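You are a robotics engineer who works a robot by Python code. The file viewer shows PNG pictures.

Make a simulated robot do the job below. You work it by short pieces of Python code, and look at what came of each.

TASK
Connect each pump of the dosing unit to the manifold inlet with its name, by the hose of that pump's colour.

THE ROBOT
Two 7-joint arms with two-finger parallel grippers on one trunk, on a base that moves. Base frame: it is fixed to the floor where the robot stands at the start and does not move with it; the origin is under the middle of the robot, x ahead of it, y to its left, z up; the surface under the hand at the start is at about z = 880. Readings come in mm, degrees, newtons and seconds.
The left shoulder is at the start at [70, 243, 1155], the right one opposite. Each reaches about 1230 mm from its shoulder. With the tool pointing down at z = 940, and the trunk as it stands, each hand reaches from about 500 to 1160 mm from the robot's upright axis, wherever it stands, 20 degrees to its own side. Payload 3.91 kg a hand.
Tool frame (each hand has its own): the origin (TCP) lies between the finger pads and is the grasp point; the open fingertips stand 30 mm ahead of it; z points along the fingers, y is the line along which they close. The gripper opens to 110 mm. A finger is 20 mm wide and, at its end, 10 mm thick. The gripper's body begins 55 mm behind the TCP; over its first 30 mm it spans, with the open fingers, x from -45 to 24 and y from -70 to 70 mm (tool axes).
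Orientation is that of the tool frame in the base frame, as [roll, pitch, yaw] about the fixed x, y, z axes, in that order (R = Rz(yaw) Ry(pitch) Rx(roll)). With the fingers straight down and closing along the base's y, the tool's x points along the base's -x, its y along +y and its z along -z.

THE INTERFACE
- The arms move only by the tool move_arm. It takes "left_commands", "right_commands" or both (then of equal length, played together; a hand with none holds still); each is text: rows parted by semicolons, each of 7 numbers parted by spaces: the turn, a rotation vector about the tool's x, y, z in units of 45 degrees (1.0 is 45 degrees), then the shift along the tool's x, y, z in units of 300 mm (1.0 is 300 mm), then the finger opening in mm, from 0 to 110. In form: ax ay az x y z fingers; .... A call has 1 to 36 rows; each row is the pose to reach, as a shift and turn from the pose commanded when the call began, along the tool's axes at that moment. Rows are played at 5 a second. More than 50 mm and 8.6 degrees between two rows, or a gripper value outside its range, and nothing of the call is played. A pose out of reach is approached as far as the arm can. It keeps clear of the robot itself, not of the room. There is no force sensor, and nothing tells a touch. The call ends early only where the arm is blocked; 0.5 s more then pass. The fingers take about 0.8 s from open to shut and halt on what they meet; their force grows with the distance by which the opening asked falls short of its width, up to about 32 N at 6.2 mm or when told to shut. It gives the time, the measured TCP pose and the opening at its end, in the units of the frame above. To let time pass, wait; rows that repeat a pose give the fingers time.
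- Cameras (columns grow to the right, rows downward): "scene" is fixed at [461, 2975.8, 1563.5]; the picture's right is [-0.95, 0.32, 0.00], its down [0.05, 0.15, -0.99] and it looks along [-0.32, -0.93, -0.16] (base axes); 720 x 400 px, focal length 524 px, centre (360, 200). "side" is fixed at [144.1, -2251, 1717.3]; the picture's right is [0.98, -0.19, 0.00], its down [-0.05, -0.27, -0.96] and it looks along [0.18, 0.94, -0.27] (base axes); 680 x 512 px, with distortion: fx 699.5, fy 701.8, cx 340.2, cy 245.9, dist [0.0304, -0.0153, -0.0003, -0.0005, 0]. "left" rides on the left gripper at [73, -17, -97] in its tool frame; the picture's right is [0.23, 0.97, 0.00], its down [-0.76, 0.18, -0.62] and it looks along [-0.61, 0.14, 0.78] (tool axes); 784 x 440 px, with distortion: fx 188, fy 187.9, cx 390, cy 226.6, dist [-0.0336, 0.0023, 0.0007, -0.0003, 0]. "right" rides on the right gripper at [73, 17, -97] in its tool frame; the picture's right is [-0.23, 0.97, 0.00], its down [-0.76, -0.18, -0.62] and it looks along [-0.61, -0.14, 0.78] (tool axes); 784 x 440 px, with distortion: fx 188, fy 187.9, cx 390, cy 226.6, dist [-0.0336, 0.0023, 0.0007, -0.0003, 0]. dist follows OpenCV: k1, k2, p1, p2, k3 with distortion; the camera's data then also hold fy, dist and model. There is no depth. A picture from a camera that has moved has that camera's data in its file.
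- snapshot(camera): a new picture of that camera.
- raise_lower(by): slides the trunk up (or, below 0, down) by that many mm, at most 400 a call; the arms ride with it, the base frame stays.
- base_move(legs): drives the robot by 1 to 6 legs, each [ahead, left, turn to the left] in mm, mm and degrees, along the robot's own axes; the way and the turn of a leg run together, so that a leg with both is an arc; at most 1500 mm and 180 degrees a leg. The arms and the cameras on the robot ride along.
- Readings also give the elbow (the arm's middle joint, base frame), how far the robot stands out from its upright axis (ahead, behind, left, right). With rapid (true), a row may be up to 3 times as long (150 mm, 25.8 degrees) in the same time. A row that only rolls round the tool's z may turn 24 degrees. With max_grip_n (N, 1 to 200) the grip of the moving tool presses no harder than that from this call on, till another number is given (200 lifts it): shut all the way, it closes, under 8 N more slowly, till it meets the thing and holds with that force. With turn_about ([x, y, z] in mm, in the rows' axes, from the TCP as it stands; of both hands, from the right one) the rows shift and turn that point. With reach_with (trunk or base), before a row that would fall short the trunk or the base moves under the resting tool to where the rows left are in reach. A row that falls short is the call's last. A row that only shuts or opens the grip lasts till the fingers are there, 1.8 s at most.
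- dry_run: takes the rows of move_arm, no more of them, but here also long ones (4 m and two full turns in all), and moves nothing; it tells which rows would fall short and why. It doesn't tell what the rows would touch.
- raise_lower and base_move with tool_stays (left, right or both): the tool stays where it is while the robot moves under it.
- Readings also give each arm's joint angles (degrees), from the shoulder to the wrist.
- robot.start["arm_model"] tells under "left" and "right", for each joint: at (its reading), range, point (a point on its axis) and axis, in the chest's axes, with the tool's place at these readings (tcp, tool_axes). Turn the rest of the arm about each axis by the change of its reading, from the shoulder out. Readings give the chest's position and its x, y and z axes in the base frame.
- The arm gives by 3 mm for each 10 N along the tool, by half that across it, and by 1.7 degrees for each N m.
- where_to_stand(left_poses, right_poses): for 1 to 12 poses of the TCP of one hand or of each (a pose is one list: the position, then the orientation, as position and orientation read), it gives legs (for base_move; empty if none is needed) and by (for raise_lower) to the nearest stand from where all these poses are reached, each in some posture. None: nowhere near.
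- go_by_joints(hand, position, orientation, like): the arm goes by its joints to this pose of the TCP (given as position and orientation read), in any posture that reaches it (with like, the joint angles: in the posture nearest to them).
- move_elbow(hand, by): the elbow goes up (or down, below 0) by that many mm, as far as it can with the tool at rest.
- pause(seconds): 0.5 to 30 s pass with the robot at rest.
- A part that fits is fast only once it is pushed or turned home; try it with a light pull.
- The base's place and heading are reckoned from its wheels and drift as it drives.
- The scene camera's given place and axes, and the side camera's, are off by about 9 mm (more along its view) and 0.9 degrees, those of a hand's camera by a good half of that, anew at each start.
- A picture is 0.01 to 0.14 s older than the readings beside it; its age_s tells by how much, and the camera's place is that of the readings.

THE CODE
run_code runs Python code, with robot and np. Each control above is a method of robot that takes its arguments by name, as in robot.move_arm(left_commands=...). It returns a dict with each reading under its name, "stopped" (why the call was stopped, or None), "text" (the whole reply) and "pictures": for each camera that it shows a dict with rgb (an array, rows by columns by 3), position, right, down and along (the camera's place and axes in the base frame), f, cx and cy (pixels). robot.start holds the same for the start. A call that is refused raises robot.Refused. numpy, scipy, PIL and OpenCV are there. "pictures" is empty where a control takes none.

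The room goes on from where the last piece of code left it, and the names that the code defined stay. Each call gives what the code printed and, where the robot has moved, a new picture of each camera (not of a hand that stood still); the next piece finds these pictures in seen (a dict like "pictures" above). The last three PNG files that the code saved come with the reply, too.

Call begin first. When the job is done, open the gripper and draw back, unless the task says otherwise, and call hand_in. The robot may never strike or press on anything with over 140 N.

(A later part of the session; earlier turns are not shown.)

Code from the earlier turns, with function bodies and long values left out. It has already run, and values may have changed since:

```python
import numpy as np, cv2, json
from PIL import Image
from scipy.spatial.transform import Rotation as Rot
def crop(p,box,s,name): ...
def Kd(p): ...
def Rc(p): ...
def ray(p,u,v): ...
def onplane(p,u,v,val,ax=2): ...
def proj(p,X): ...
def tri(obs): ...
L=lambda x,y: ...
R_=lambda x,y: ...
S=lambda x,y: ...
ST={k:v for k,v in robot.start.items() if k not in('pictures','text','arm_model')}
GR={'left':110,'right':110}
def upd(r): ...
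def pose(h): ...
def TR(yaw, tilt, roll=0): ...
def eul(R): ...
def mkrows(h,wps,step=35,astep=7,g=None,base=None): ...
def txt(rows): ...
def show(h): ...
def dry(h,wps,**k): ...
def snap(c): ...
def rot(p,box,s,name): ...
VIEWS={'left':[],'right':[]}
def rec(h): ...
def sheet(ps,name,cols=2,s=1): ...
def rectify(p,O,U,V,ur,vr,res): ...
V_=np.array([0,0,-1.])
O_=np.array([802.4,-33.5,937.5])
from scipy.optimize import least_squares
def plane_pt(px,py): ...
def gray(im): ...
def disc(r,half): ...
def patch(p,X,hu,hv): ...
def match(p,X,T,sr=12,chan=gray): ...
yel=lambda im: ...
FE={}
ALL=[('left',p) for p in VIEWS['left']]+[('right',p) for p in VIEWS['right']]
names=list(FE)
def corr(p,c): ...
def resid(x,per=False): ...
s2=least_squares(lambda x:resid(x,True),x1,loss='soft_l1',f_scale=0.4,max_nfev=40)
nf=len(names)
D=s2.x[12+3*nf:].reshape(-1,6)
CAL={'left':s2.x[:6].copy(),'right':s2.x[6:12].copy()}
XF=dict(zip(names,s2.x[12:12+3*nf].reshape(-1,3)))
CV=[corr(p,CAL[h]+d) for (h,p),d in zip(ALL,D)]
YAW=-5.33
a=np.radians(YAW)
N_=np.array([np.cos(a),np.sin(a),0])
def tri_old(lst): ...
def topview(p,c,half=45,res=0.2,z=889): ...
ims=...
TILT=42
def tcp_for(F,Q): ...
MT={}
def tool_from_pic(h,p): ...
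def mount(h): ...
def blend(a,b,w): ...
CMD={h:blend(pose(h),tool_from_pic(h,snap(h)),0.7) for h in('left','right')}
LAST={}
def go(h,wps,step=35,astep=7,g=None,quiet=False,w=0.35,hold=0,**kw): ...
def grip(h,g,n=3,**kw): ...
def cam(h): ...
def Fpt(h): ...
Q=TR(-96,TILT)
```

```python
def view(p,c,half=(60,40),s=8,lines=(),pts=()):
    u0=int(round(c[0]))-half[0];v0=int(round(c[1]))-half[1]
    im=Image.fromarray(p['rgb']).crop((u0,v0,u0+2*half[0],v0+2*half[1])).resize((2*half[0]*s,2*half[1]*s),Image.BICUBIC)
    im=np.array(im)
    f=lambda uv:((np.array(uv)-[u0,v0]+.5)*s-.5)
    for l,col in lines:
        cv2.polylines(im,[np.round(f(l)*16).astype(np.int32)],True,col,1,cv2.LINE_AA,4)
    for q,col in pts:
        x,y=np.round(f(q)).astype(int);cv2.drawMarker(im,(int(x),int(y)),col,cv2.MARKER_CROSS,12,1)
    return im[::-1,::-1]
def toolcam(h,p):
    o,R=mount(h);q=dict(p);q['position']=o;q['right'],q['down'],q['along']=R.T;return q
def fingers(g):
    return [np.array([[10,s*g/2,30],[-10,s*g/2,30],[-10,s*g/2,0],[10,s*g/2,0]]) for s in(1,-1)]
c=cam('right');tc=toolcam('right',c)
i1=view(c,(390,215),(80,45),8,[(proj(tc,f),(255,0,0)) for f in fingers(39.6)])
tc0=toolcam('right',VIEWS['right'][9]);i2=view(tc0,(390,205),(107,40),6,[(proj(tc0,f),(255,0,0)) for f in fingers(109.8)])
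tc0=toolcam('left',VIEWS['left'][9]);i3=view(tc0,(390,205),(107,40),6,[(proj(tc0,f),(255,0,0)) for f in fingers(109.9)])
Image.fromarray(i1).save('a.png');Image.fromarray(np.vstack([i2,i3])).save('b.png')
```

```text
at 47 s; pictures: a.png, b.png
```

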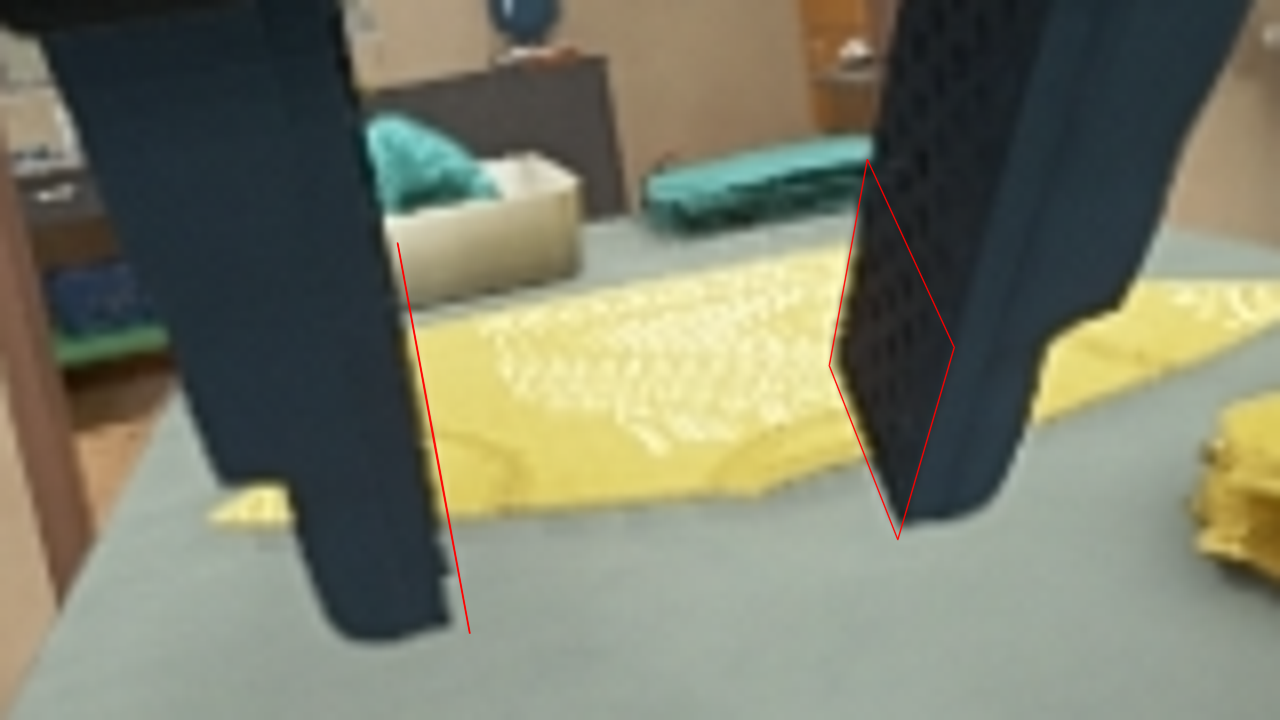

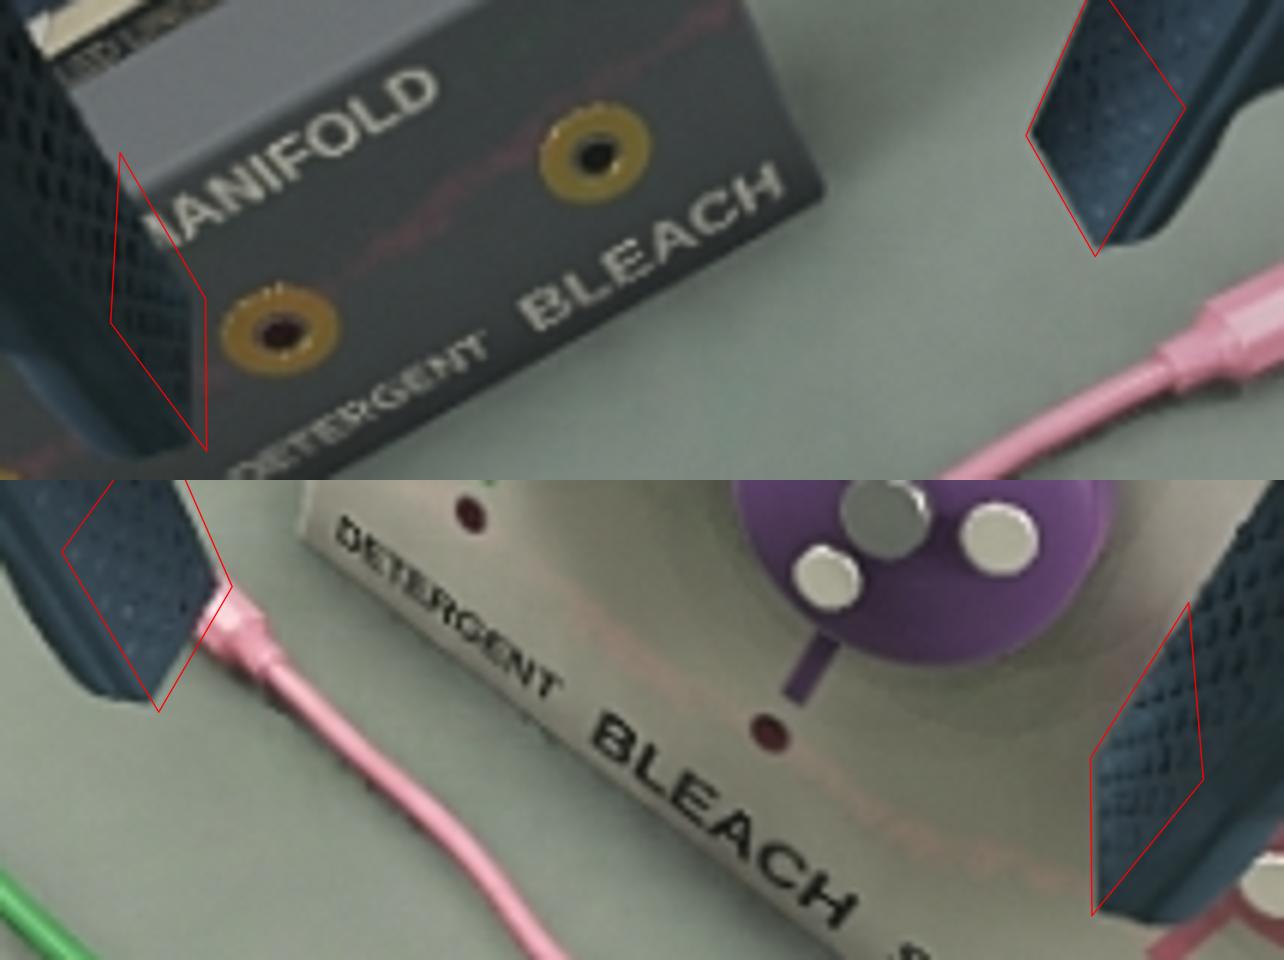

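```python
DIM=dict(w=16.,Lb=22.,Lc=7.,rc=4.7,Lk=5.,rt=4.,Lt=15.,ch=1.)
def frame(yaw,pitch,roll=0): return Rot.from_euler('ZYX',[yaw,-pitch,roll],degrees=True).as_matrix()
def ring(s,r,n,ph=0):
    t=(np.arange(n)+ph)*2*np.pi/n;return np.stack([np.full(n,float(s)),r*np.cos(t),r*np.sin(t)],1)
def parts(D):
    ro=D['w']/2/np.cos(np.pi/8)
    body=np.vstack([ring(0,ro,8,.5),ring(-D['Lb'],ro,8,.5),ring(-D['Lb']-D['Lc'],D['rc'],16)])
    col=np.vstack([ring(-D['Lb']-D['Lc'],D['rc'],16),ring(-D['Lb']-D['Lc']-D['Lk'],D['rc'],16)])
    tip=np.vstack([ring(0,D['rt'],20),ring(D['Lt']-D['ch'],D['rt'],20),ring(D['Lt'],D['rt']-D['ch'],20)])
    hose=np.vstack([ring(-D['Lb']-D['Lc'],3,12),ring(-D['Lb']-D['Lc']-D['Lk']-14,3,12)])
    return body,col,tip,hose
def hull(uv): return uv[cv2.convexHull(uv.astype(np.float32),returnPoints=False)[:,0]]
def sdist(H,G):
    A=H;B=np.roll(H,-1,0);E=B-A;Ln=np.linalg.norm(E,axis=1)+1e-9
    d=G[:,None,:]-A[None];t=np.clip((d*E).sum(2)/Ln**2,0,1)
    dist=np.linalg.norm(d-t[...,None]*E,axis=2).min(1)
    cr=E[None,:,0]*d[...,1]-E[None,:,1]*d[...,0]
    ins=(cr>=0).all(1)|(cr<=0).all(1)
    return np.where(ins,dist,-dist)
def chroma(im,col):
    im=im.astype(np.float32);r,g,b=im[...,0],im[...,1],im[...,2];I=(r+g+b)/3+25
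    if col=='p': return np.clip(((r-g)/I+0.02)/0.22,0,1)
    if col=='g': return np.clip(((g-(r+b)/2)/I-0.07)/0.3,0,1)
    if col=='v': return np.clip((((r+b)/2-g)/I+0.03)/0.3,0,1)
def hulls(p,x,D):
    R=frame(x[3],x[4],x[5] if len(x)>5 else 0);return [hull(proj(p,x[:3]+q@R.T)) for q in parts(D)]
def prep(p,x,col,D,mar=5):
    Hs=hulls(p,x,D);allp=np.vstack(Hs[:3]);lo=np.maximum(np.floor(allp.min(0)-mar),0).astype(int);hi=np.minimum(np.ceil(allp.max(0)+mar),[783,439]).astype(int)
    uu,vv=np.meshgrid(np.arange(lo[0],hi[0]+1),np.arange(lo[1],hi[1]+1));G=np.stack([uu.ravel(),vv.ravel()],1).astype(float)
    sd=[sdist(H,G) for H in Hs];keep=np.max(sd[:3],0)>-mar;G=G[keep];sd=[s_[keep] for s_ in sd]
    px=p['rgb'][G[:,1].astype(int),G[:,0].astype(int)];C=chroma(px,col)
    mn=px.min(1).astype(float);near=(sd[2]>-mar)
    bg=np.percentile(mn[(sd[2]<-2)&near&(C<.2)],60) if ((sd[2]<-2)&near&(C<.2)).sum()>3 else 120
    fg=np.percentile(mn[near&(C<.4)],88) if (near&(C<.4)).sum()>3 else 220
    W=np.clip((mn-bg)/max(fg-bg,25)*1.15,0,1)*(C<.6)
    return G,C,W,near*1.0
def fitplug(ps,x0,col,free=(0,1,2,3),fd=(),D=None,it=2,ww=0.7,prior=None):
    D=dict(DIM if D is None else D);x=np.array(x0,float);free=list(free)
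    for k in range(it):
        pr=[prep(p,x,col,D,7 if k==0 else 4) for p in ps];soft=2.5 if k==0 and it>1 else 1.6
        def f(z):
            y=x.copy();y[free]=z[:len(free)];d=dict(D);d.update(zip(fd,z[len(free):]));out=[]
            for p,(G,C,W,near) in zip(ps,pr):
                m=[np.clip(sdist(H,G)/soft+.5,0,1) for H in hulls(p,y,d)]
                B=np.max([m[0],m[1],m[3]],0)
                R=frame(y[3],y[4]);front=(p['position']-y[:3])@R[:,0]>0
                if front: T=m[2];B=B*(1-T)
                else: T=m[2]*(1-B)
                out+=[B-C,ww*(T-W)*near]
            if prior is not None: out.append((y-np.array(x0))[free]*np.array(prior)[free])
            return np.concatenate(out)
        z0=np.r_[x[free],[D[k_] for k_ in fd]]
        s=least_squares(lambda dz:f(z0+dz-1),np.ones(len(z0)),diff_step=0.02,loss='soft_l1',f_scale=0.4,max_nfev=25)
        z=z0+s.x-1;x[free]=z[:len(free)];D.update(zip(fd,z[len(free):]))
    return x,D,np.sqrt(np.mean(s.fun**2))
def showfit(ps,x,name,D=None,half=(40,30),s=6,cols=3,extra=None):
    ims=[]
    for p in ps:
        Hs=hulls(p,x,DIM if D is None else D);c=np.vstack(Hs[:3]);c=(c.min(0)+c.max(0))/2
        ims.append(view(p,c,half,s,[(H,(255,255,0)) for H in Hs[:3]]+(extra(p) if extra else [])))
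    cols=min(cols,len(ims))
    while len(ims)%cols: ims.append(ims[0]*0)
    Image.fromarray(np.vstack([np.hstack(ims[i:i+cols]) for i in range(0,len(ims),cols)])).save(name)
ps=[CV[i] for i in(13,7,19,10,12)]+[c]
x,D,e=fitplug(ps,[694.2,-298.6,888.5,-96.3,0],'p',free=(0,1,2,3,4),fd=('w','Lb','Lc','rc','Lk','rt','Lt'),it=3)
print(x,{k:round(float(v),2) for k,v in D.items()},e)
showfit(ps,x,'a.png',D,half=(55,35),s=4)
```

```text
[ 694.79 -294.91  888.78  -98.56    1.04] {'w': 16.33, 'Lb': 20.52, 'Lc': 6.65, 'rc': 5.37, 'Lk': 7.18, 'rt': 3.22, 'Lt': 16.75, 'ch': 1.0} 0.12155538579605406
at 47 s; pictures: a.png
```

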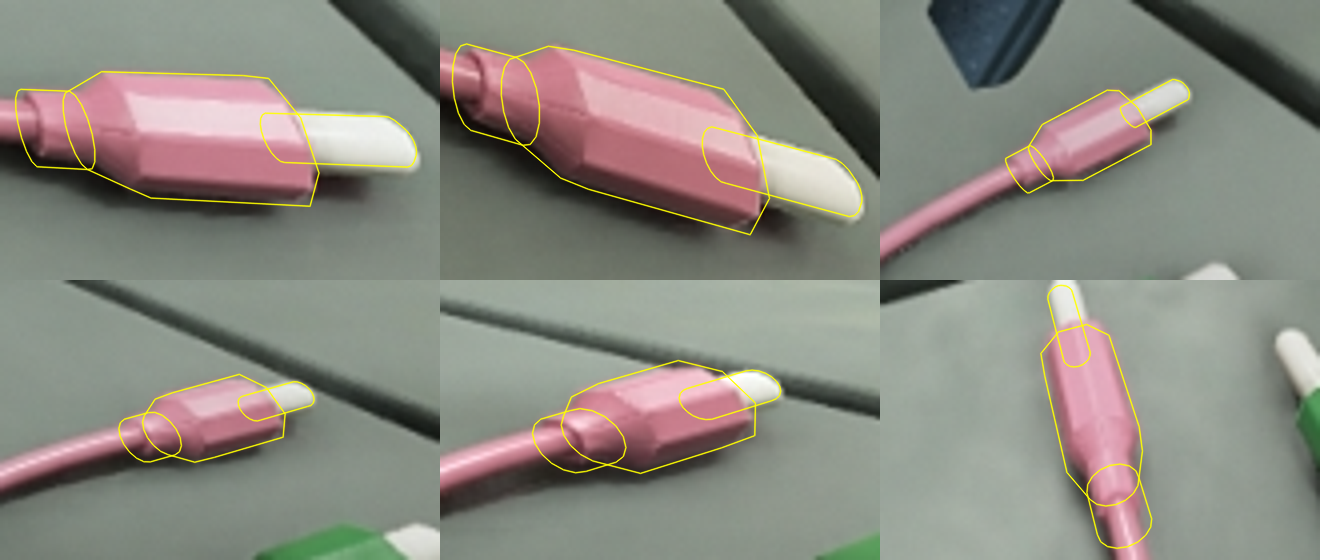

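```python
DIM.update(w=16.,Lb=20.5,Lc=6.5,rc=5.,Lk=6.,rt=3.6,Lt=16.5)
def grasp_pose(x,back=9.5,z=888.3,tilt=None):
    Q=TR(x[3],TILT if tilt is None else tilt);a=frame(x[3],0)[:,0];F=np.array(x[:3])-back*a;F[2]=z
    return tcp_for(F,Q),Q
xp=x.copy();xp[2]=888.3;xp[4]=0
p,Q=grasp_pose(xp)
go('right',[(p+[0,0,60],Q),(p+[0,0,25],Q,15)],g=36)
c1=cam('right')
x1,_,e=fitplug([c1],xp,'p',free=(0,1,3));print(x1,e)
showfit([c1],x1,'a.png',half=(80,50),s=7)
```

```text
right at [ 702.1 -265.   934.2] err [ 2.91  0.66 -1.39] [-0.01 -0.07  0.22] gap 35.8 J [110.7, 36.5, -125.4, 110.8, -91.8, 104.0, -13.1] elb [503.9, -539.2, 1301.5]
[ 694.8  -296.36  888.3  -100.      0.  ] 0.11024528663993799
at 49 s; pictures: scene, right, side, a.png
```

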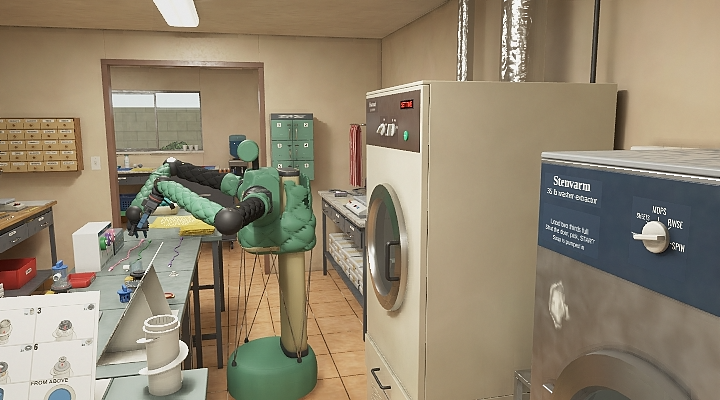

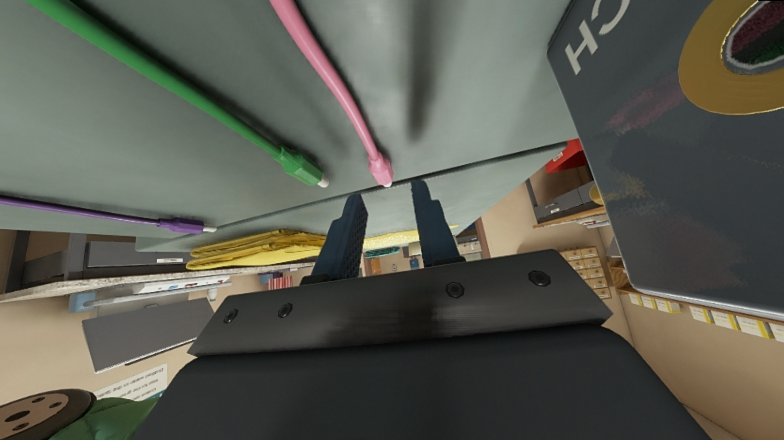

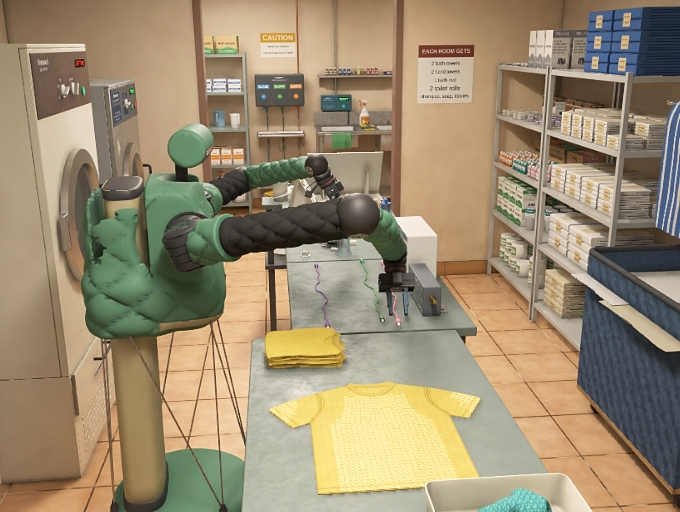

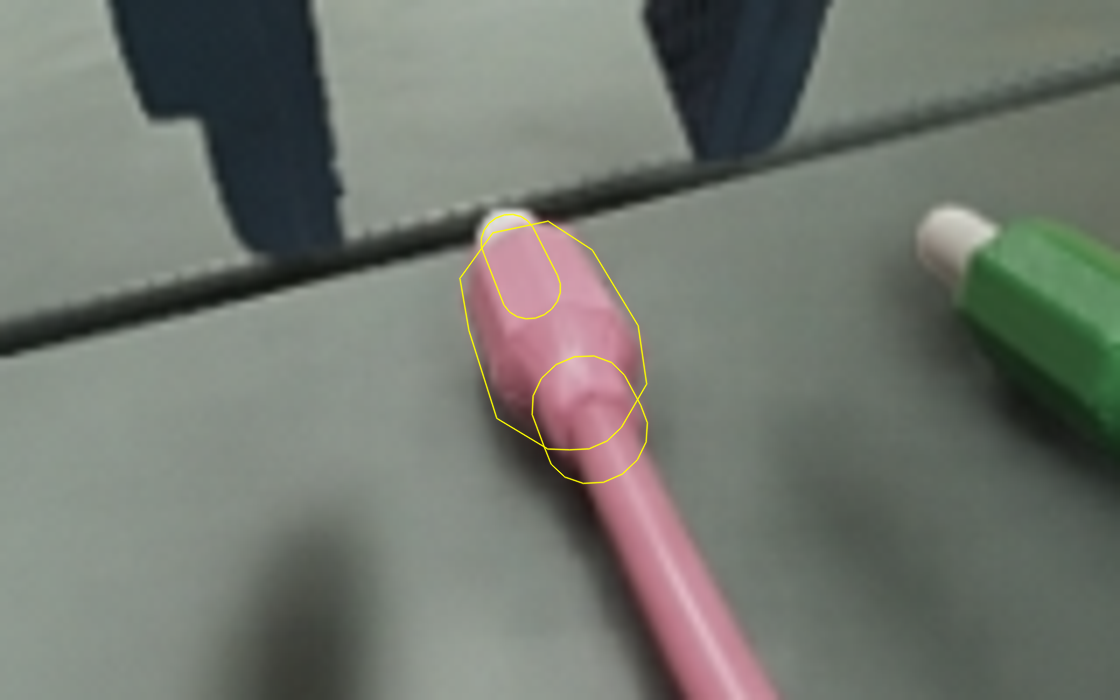

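```python
def sync(h):
    c=cam(h);CMD[h]=blend(pose(h),c['tool'],0.75);return c
DIM.update(w=15.)
sync('right')
xp=np.array([694.8,-295.5,888.3,-98.8,0])
p,Q=grasp_pose(xp)
go('right',[(p+[0,0,8],Q,8)])
sync('right')
go('right',[(p,Q,4)])
c1=cam('right')
x1,_,e=fitplug([c1],xp,'p',free=(0,1,3));print(x1,e,'F',c1['tool'][0]+30*c1['tool'][1][:,2])
showfit([c1],x1,'a.png',half=(80,50),s=7)
```

```text
right at [ 700.2 -266.2  919.4] err [0.88 0.07 0.81] [-0.11 -0.06 -0.23] gap 35.8 J [109.5, 36.3, -125.7, 110.4, -92.3, 103.5, -12.2] elb [501.9, -537.8, 1290.0]
right at [ 701.3 -266.   913.1] err [1.98 0.27 2.51] [-0.1   0.02  0.3 ] gap 35.8 J [108.9, 36.1, -125.9, 110.1, -92.9, 103.1, -12.5] elb [508.0, -535.7, 1286.4]
[ 694.52 -293.68  888.3  -100.37    0.  ] 0.18143064827335556 F [ 697.25 -286.61  890.23]
at 50 s; pictures: scene, right, side, a.png
```

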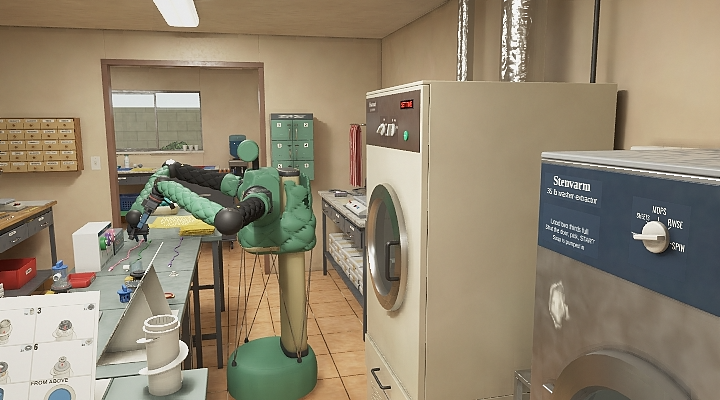

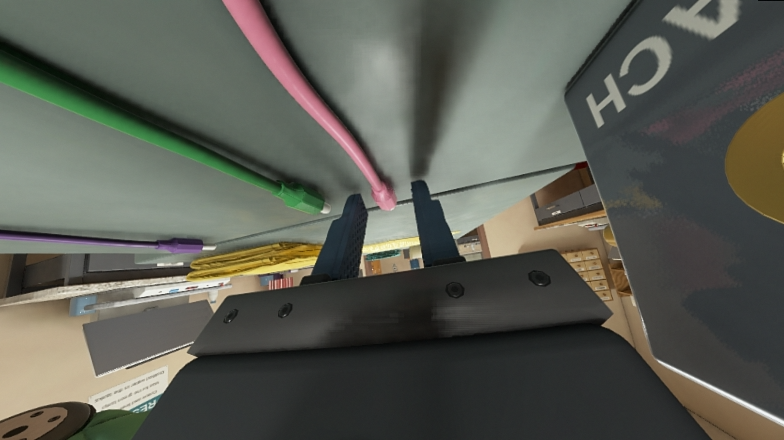

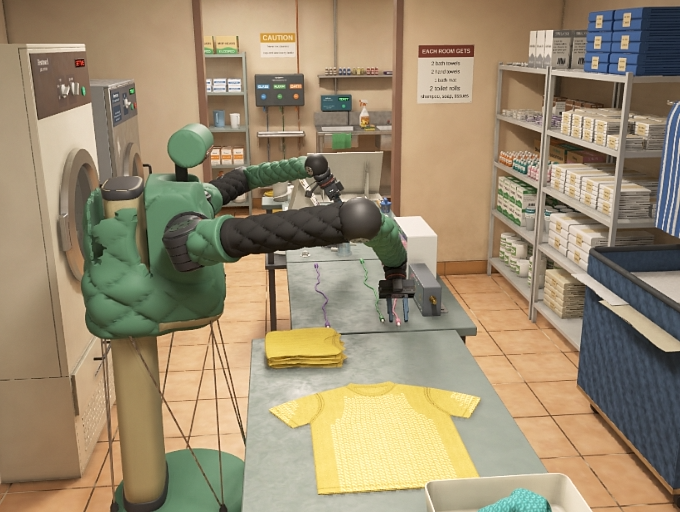

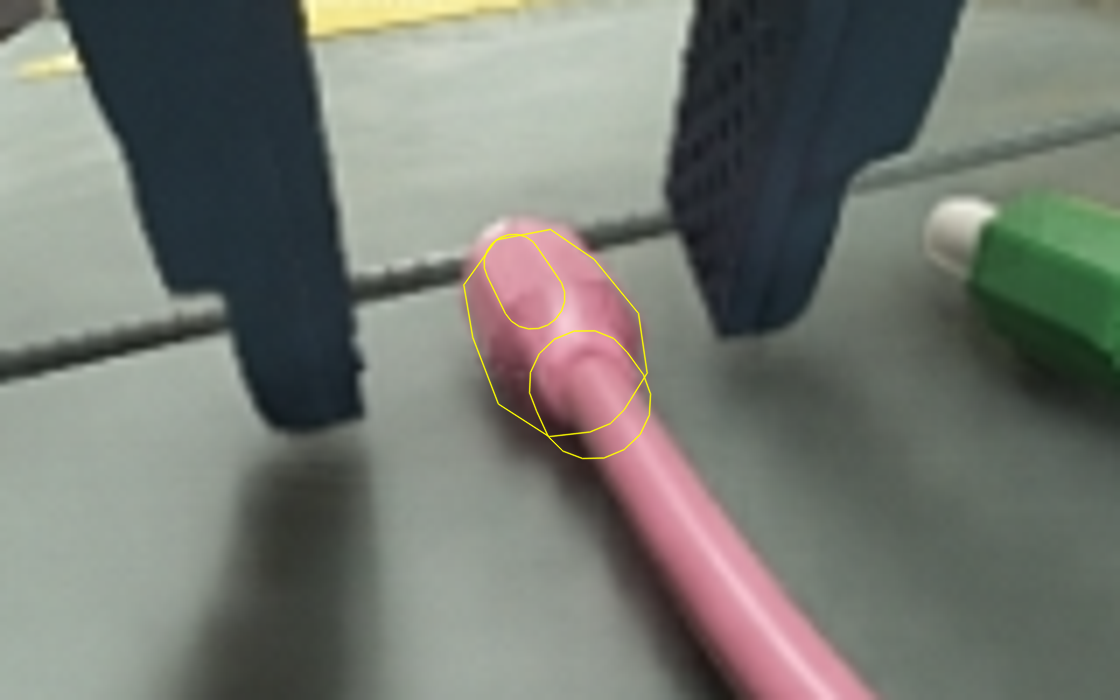

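```python
grip('right',0,n=2)
c1=cam('right')
go('right',[(CMD['right'][0]+[0,0,45],None,12)])
c2=cam('right')
Image.fromarray(np.hstack([view(c1,(387,200),(45,45),7),view(c2,(387,200),(45,45),7)])).save('a.png')
```

```text
right gap 14.6 None
right at [ 699.3 -266.6  956.7] err [-0.72 -0.42  0.23] [-0.16  0.02  0.19] gap 14.6 J [112.6, 36.9, -125.1, 111.2, -90.4, 105.3, -13.9] elb [494.3, -542.2, 1309.2]
at 52 s; pictures: scene, right, side, a.png
```

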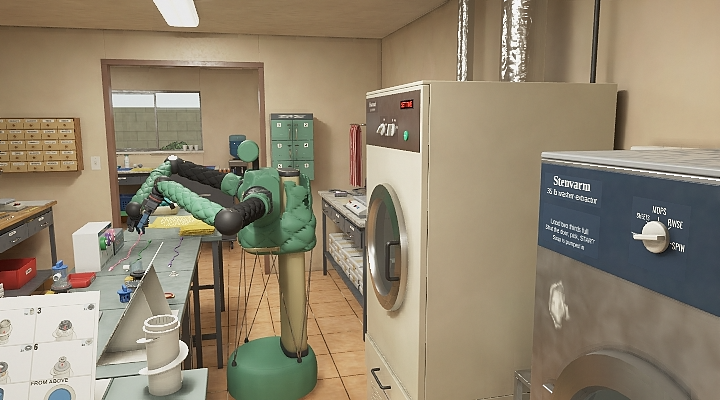

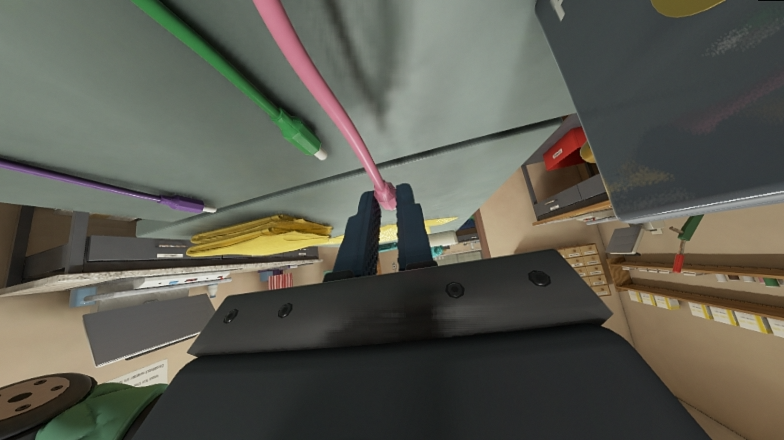

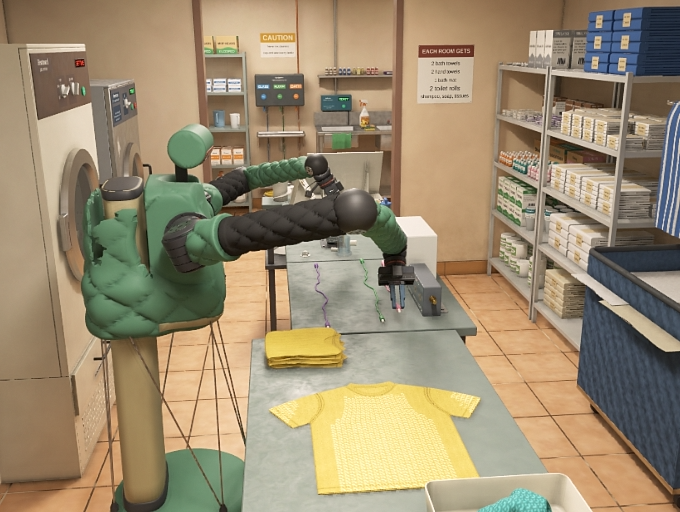

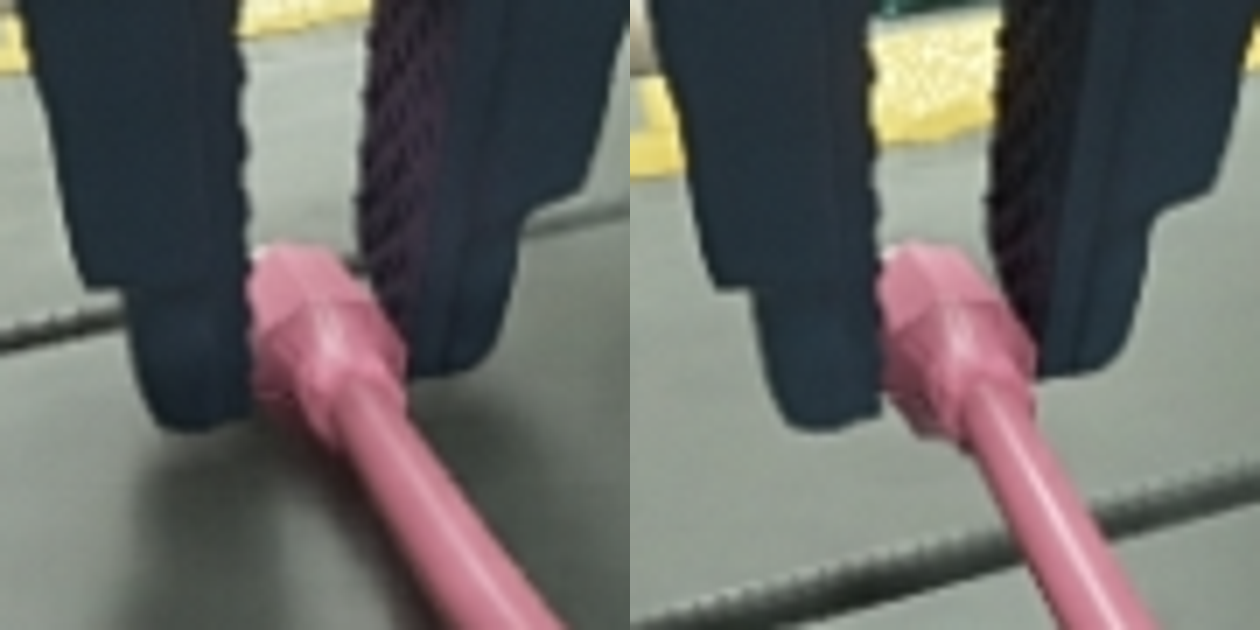

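```python
def FP(F,yaw,tilt=None,roll=0):
    Q=TR(yaw,TILT if tilt is None else tilt,roll);return (tcp_for(F,Q),Q)
go('right',[FP([705,-270,950],-70),FP([720,-215,950],-40),FP([730,-140,945],-15)],step=20,astep=5)
```

```text
right at [ 710.5 -134.2  968.9] err [-0.11  0.6   1.61] [-0.07  0.02 -0.17] gap 14.6 J [116.9, 36.0, -126.4, 127.2, -127.4, 74.3, -65.0] elb [486.7, -538.0, 1345.5]
at 57 s; pictures: scene, right, side
```

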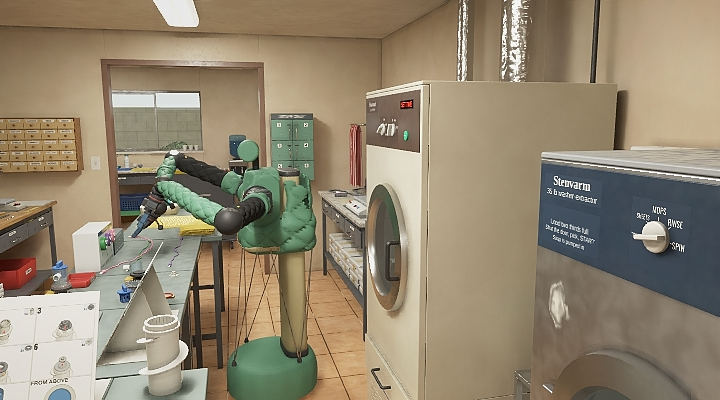

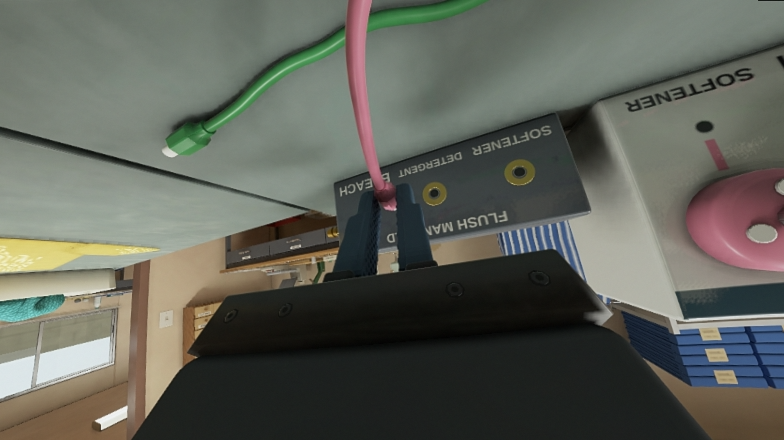

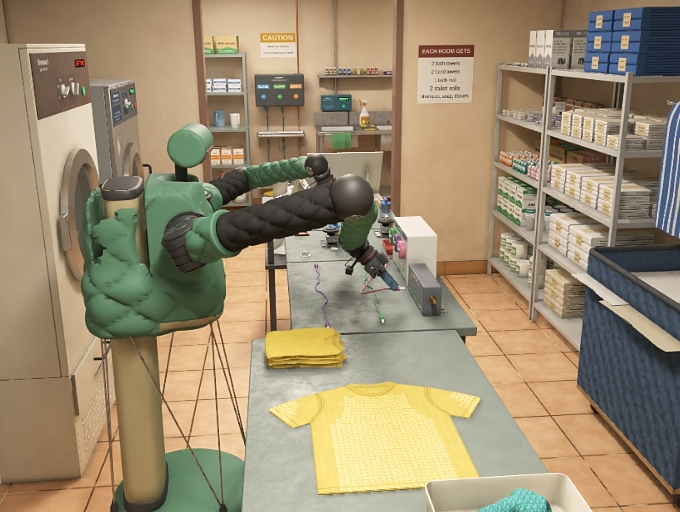

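```python
def locate(c,verbose=True):
    q=c
    for it in range(2):
        ob=[]
        for n in names:
            _,T,ch=FE[n];X=XF[n]
            if (X-q['position'])@q['along']<20: continue
            uv,sc=match(q,X,T,sr=5,chan=ch)
            if sc>0.86: ob.append((n,X,uv))
        if len(ob)<2: print('few features',len(ob));return c
        Xs=np.array([o[1] for o in ob]);uv=np.array([o[2] for o in ob])
        f=lambda d:np.r_[(proj(corr(c,d),Xs)-uv).ravel()/0.08,d/np.array([.7,.7,.7,.07,.07,.07])]
        s=least_squares(f,np.zeros(6),loss='soft_l1',f_scale=1.5);q=corr(c,s.x)
    if verbose: print(c['hand'],'n',len(ob),'shift',q['position']-c['position'],s.x[3:],'med px',round(float(np.median(abs(s.fun[:-6]))*.08),3))
    o,R=mount(c['hand']);Q=Rc(q)@R.T;q['tool']=(q['position']-Q@o,Q)
    return q
go('right',[FP(XF['Mp']-41*N_,YAW)],step=20,astep=5)
dry('left',[FP([745,135,1040],-25),FP([755,125,955],-25)])
go('left',[FP([745,135,1040],-25),FP([755,125,960],-25)])
cr=locate(cam('right'));cl=locate(cam('left'))
Image.fromarray(np.hstack([view(cr,(387,200),(45,45),7),view(cl,proj(cl,XF['Mp']-25*N_)[0],(45,45),7)])).save('a.png')
```

```text
right at [749.8 -31.9 952.8] err [ 2.22 -0.67  0.16] [-0.09 -0.19  0.06] gap 14.6 J [112.8, 26.6, -123.2, 119.7, -128.4, 69.3, -69.1] elb [534.9, -457.0, 1334.4]
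every row is in reach
left at [736.6 133.8 981.6] err [-0.21  0.32 -0.69] [-0.09  0.15  0.17] gap 109.9 J [76.6, 52.2, -78.1, 125.5, -128.4, 67.7, -127.9] elb [420.8, 647.9, 1084.3]
right n 14 shift [-0.11 -0.81 -0.14] [ 0.01 -0.04  0.  ] med px 0.032
left n 12 shift [-1.1   0.71 -0.16] [ 0.    0.08 -0.  ] med px 0.018
at 61 s; pictures: scene, right, left, side, a.png
```

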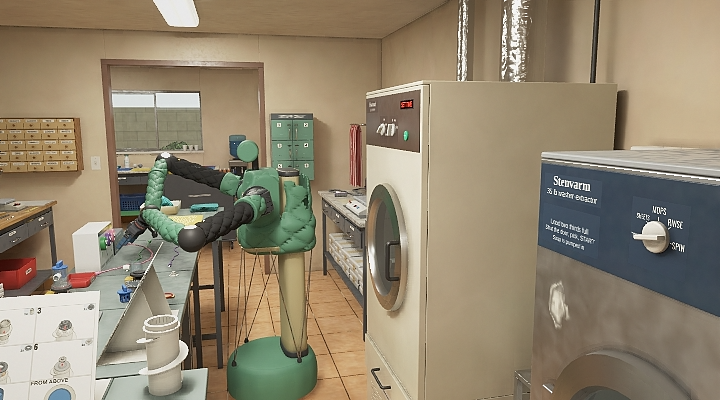

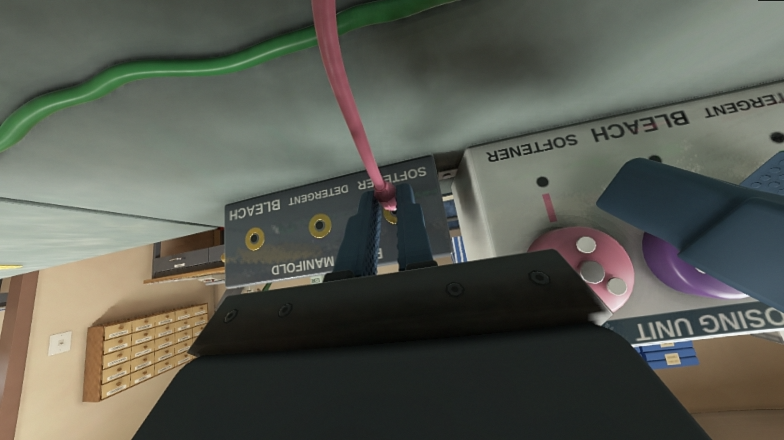

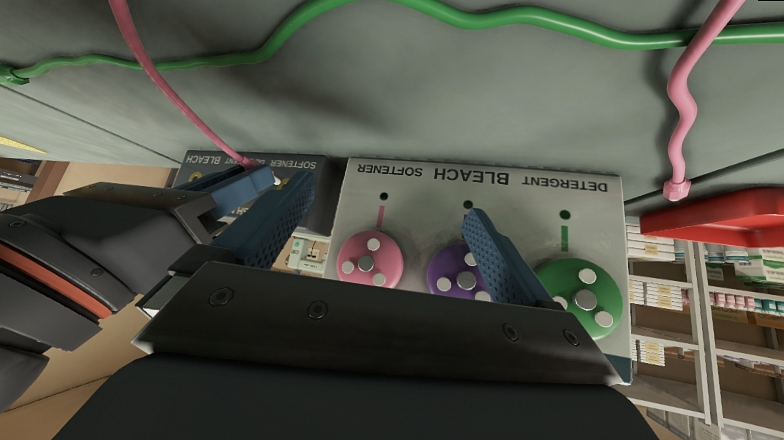

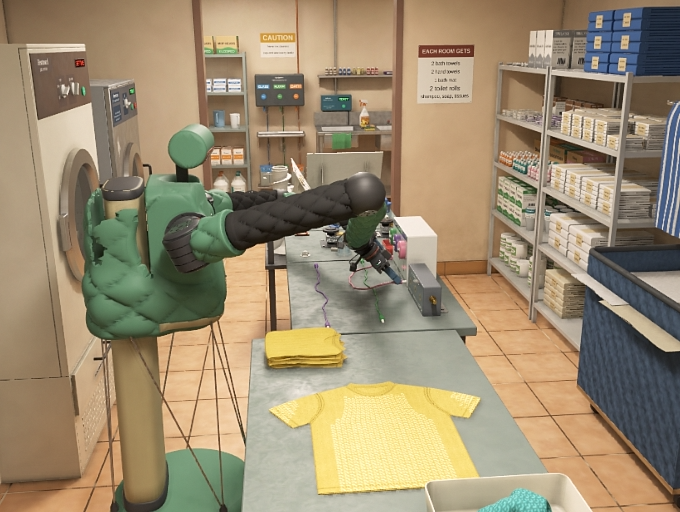

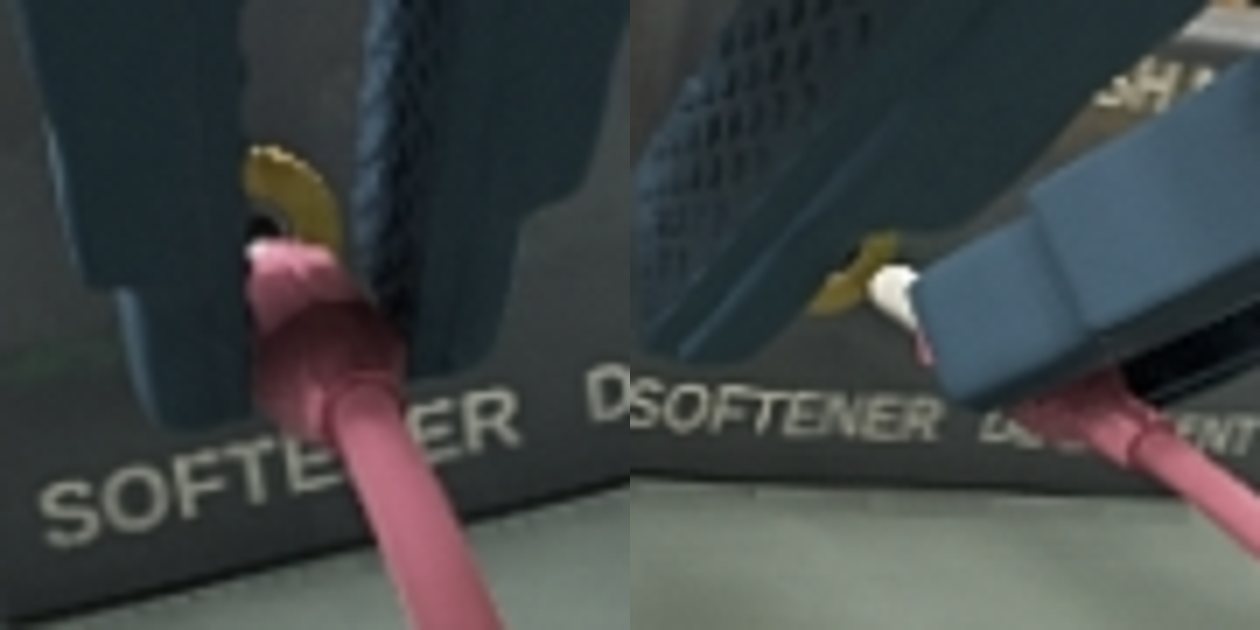

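```python
grip('left',0,n=2)
cr=locate(cam('right'));cl=locate(cam('left'))
def plug_world(tool,ih):
    # ih: forward of F, left, up, yaw, pitch in the level hand frame
    p,Q=tool;H=Q@TR(0,TILT).T;F=p+30*Q[:,2]
    S_=F+H@np.array(ih[:3]);a=H@frame(ih[3],ih[4])[:,0]
    return np.r_[S_,np.degrees(np.arctan2(a[1],a[0])),np.degrees(np.arcsin(a[2]))]
def holecirc(X,r=4.6): return X+ring(0,r,24)@frame(YAW,0).T
def both(ps,x,sock,name='a.png',half=(32,28),s=10):
    a=[];b=[]
    for p in ps:
        Hs=hulls(p,x,DIM);c=np.vstack(Hs[:3]);c=(c.min(0)+c.max(0))/2
        a.append(view(p,c,half,s,[(H,(255,255,0)) for H in Hs[:3]]+([(proj(p,holecirc(XF[sock])),(0,255,255))] if sock else [])));b.append(view(p,c,half,s))
    Image.fromarray(np.vstack([np.hstack(a),np.hstack(b)])).save(name)
def rel(x,sock):
    a=frame(x[3],x[4])[:,0];T=x[:3]+DIM['Lt']*a;R=frame(YAW,0)
    print('shoulder(in,left,up)',R.T@(x[:3]-XF[sock]),'tip',R.T@(T-XF[sock]),'dyaw %.1f pitch %.1f'%(x[3]-YAW,x[4]))
ih=[9.,0,-0.5,0,0]
x=plug_world(cr['tool'],ih);rel(x,'Mp');both([cr,cl],x,'Mp')
```

```text
left gap 0.0 None
right n 15 shift [-0.21 -0.79 -0.07] [ 0.01 -0.04  0.  ] med px 0.026
left n 13 shift [-0.27 -0.28 -0.96] [ 0.02 -0.03  0.03] med px 0.022
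shoulder(in,left,up) [-31.48  -0.22  -0.59] tip [-14.98  -0.23  -0.53] dyaw -0.0 pitch 0.2
at 63 s; pictures: scene, left, side, a.png
```

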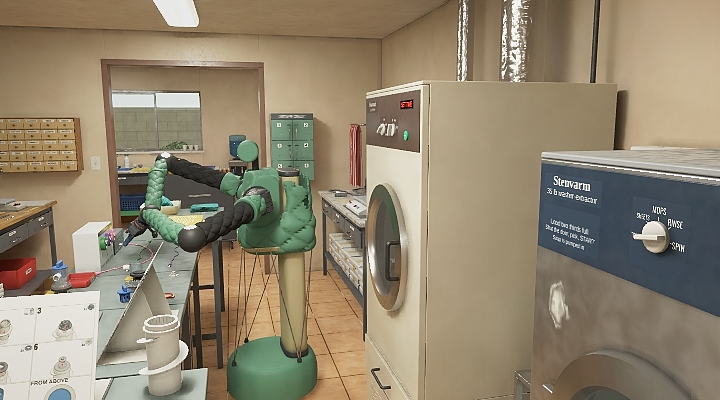

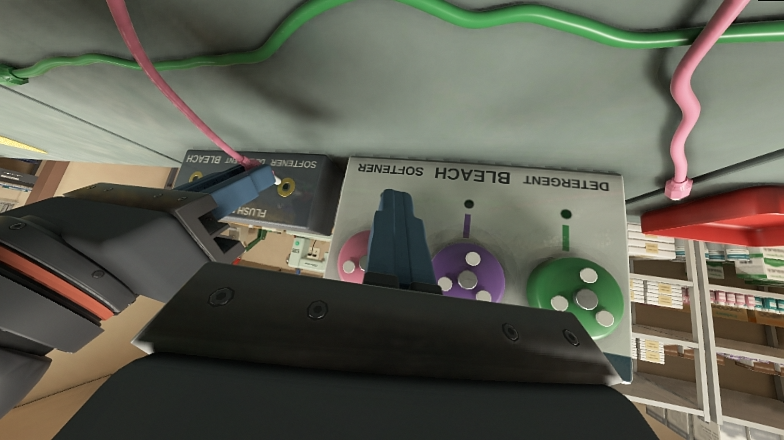

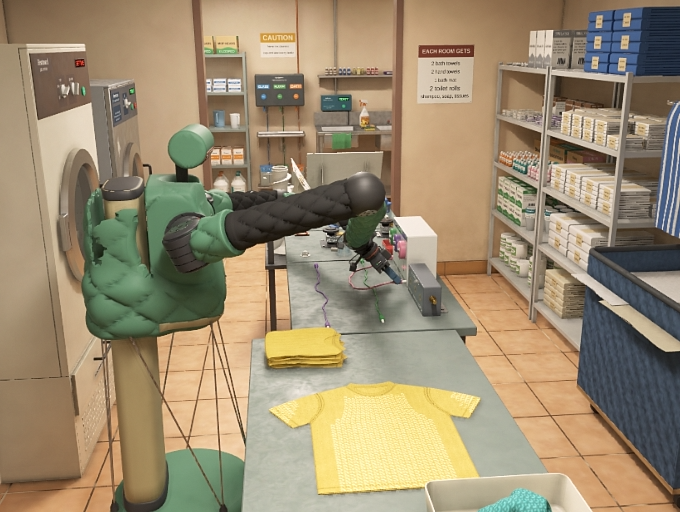

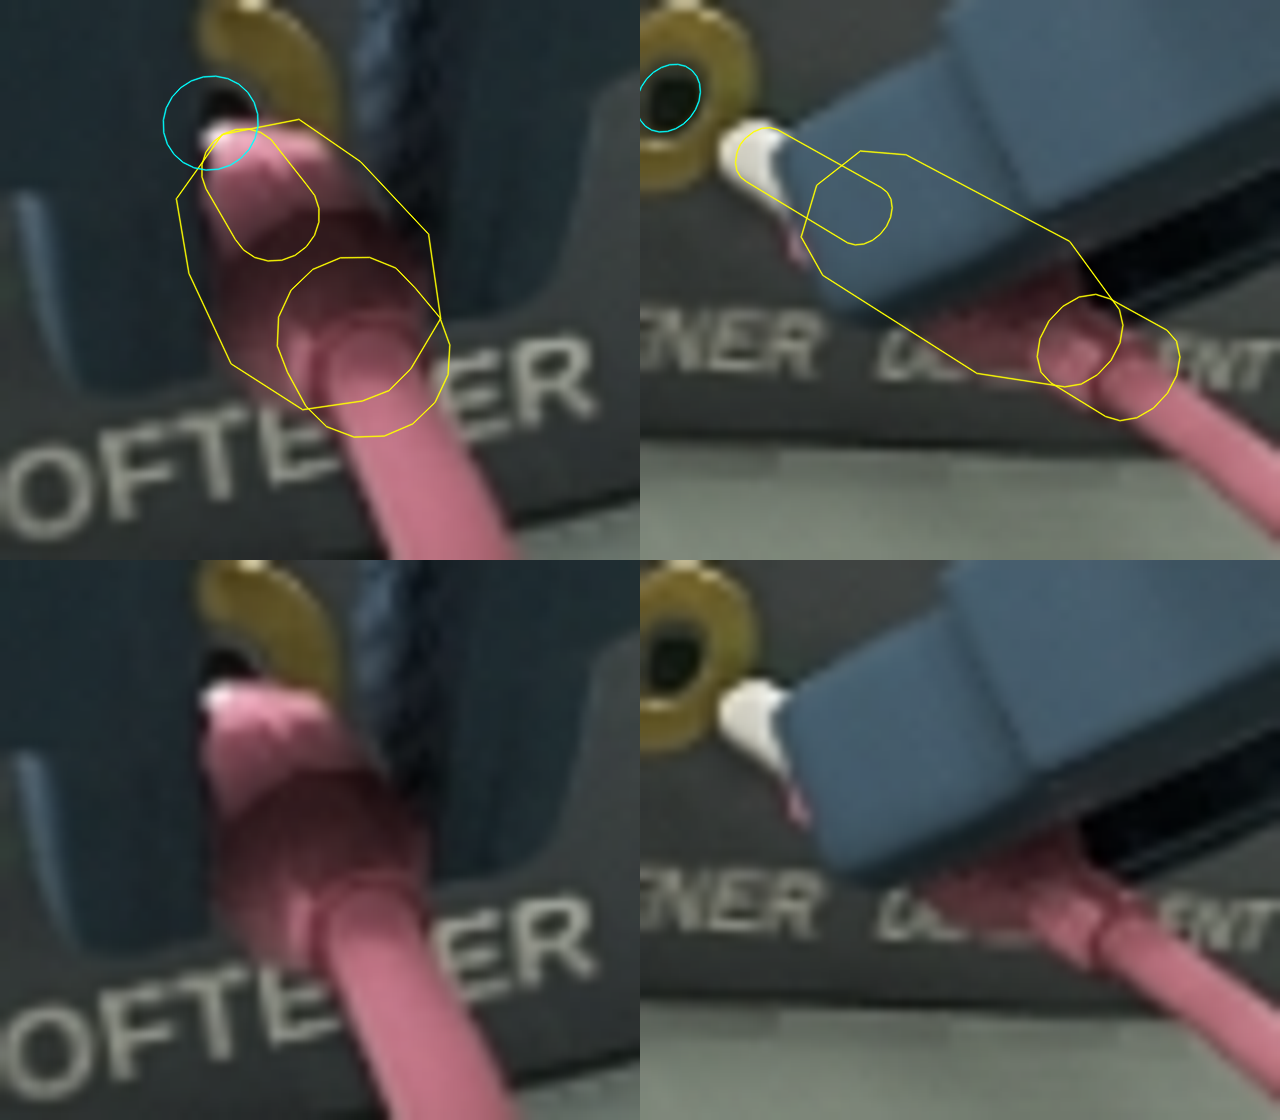

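```python
DIM.update(rt=4.0,rc=4.7,Lk=4.5)
RF=frame(YAW,0)
def state(h,sock,ih,verbose=True):
    c=locate(cam(h),False);x=plug_world(c['tool'],ih)
    a=frame(x[3],x[4])[:,0];T=RF.T@(x[:3]+DIM['Lt']*a-XF[sock])
    if verbose: print('tip(in,left,up)',T,'dyaw %.2f pitch %.2f'%(x[3]-YAW,x[4]),'gap',ST[h+'_finger_gap'])
    return c,x,T
def nudge(h,d,step=3,dyaw=0,dpitch=0,about=None,hold=1,**kw):
    p,Q=CMD[h];p=p+RF@np.array(d,float)
    if dyaw or dpitch:
        Rr=RF@frame(dyaw,dpitch)@RF.T;Q=Rr@Q;p=about+Rr@(p-about)
    return go(h,[(p,Q)],step=step,astep=1.5,w=0,quiet=True,hold=hold,**kw)
def servo(h,sock,ih,depth,n=4,tol=0.3,off=(0,0)):
    for i in range(n):
        c,x,T=state(h,sock,ih);d=np.array([depth,off[0],off[1]])-T
        if abs(d[1])<tol and abs(d[2])<tol and abs(d[0])<1: return c,x,T
        dy=YAW-x[3];dp=-x[4]
        big=max(abs(dy),abs(dp))>0.5
        nudge(h,d,4,dy*big,dp*big,about=XF[sock]+RF@(T+d))
    return state(h,sock,ih)
ih=[10.7,0,-0.9,0,0]
cr,x,T=servo('right','Mp',ih,-3.5)
cl=locate(cam('left'));both([cr,cl],x,'Mp')
```

```text
tip(in,left,up) [-13.27  -0.24  -0.92] dyaw -0.03 pitch 0.22 gap 14.6
tip(in,left,up) [-3.77 -0.99 -0.24] dyaw -0.04 pitch 0.18 gap 14.6
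tip(in,left,up) [-3.66  0.6   0.42] dyaw -0.03 pitch 0.19 gap 14.6
tip(in,left,up) [-2.81  0.67 -0.23] dyaw -0.03 pitch 0.21 gap 14.6
tip(in,left,up) [-3.4  -0.36 -0.52] dyaw -0.03 pitch 0.22 gap 14.6
left n 12 shift [-0.17 -0.37 -0.95] [ 0.02 -0.02  0.03] med px 0.015
at 65 s; pictures: scene, right, side, a.png
```

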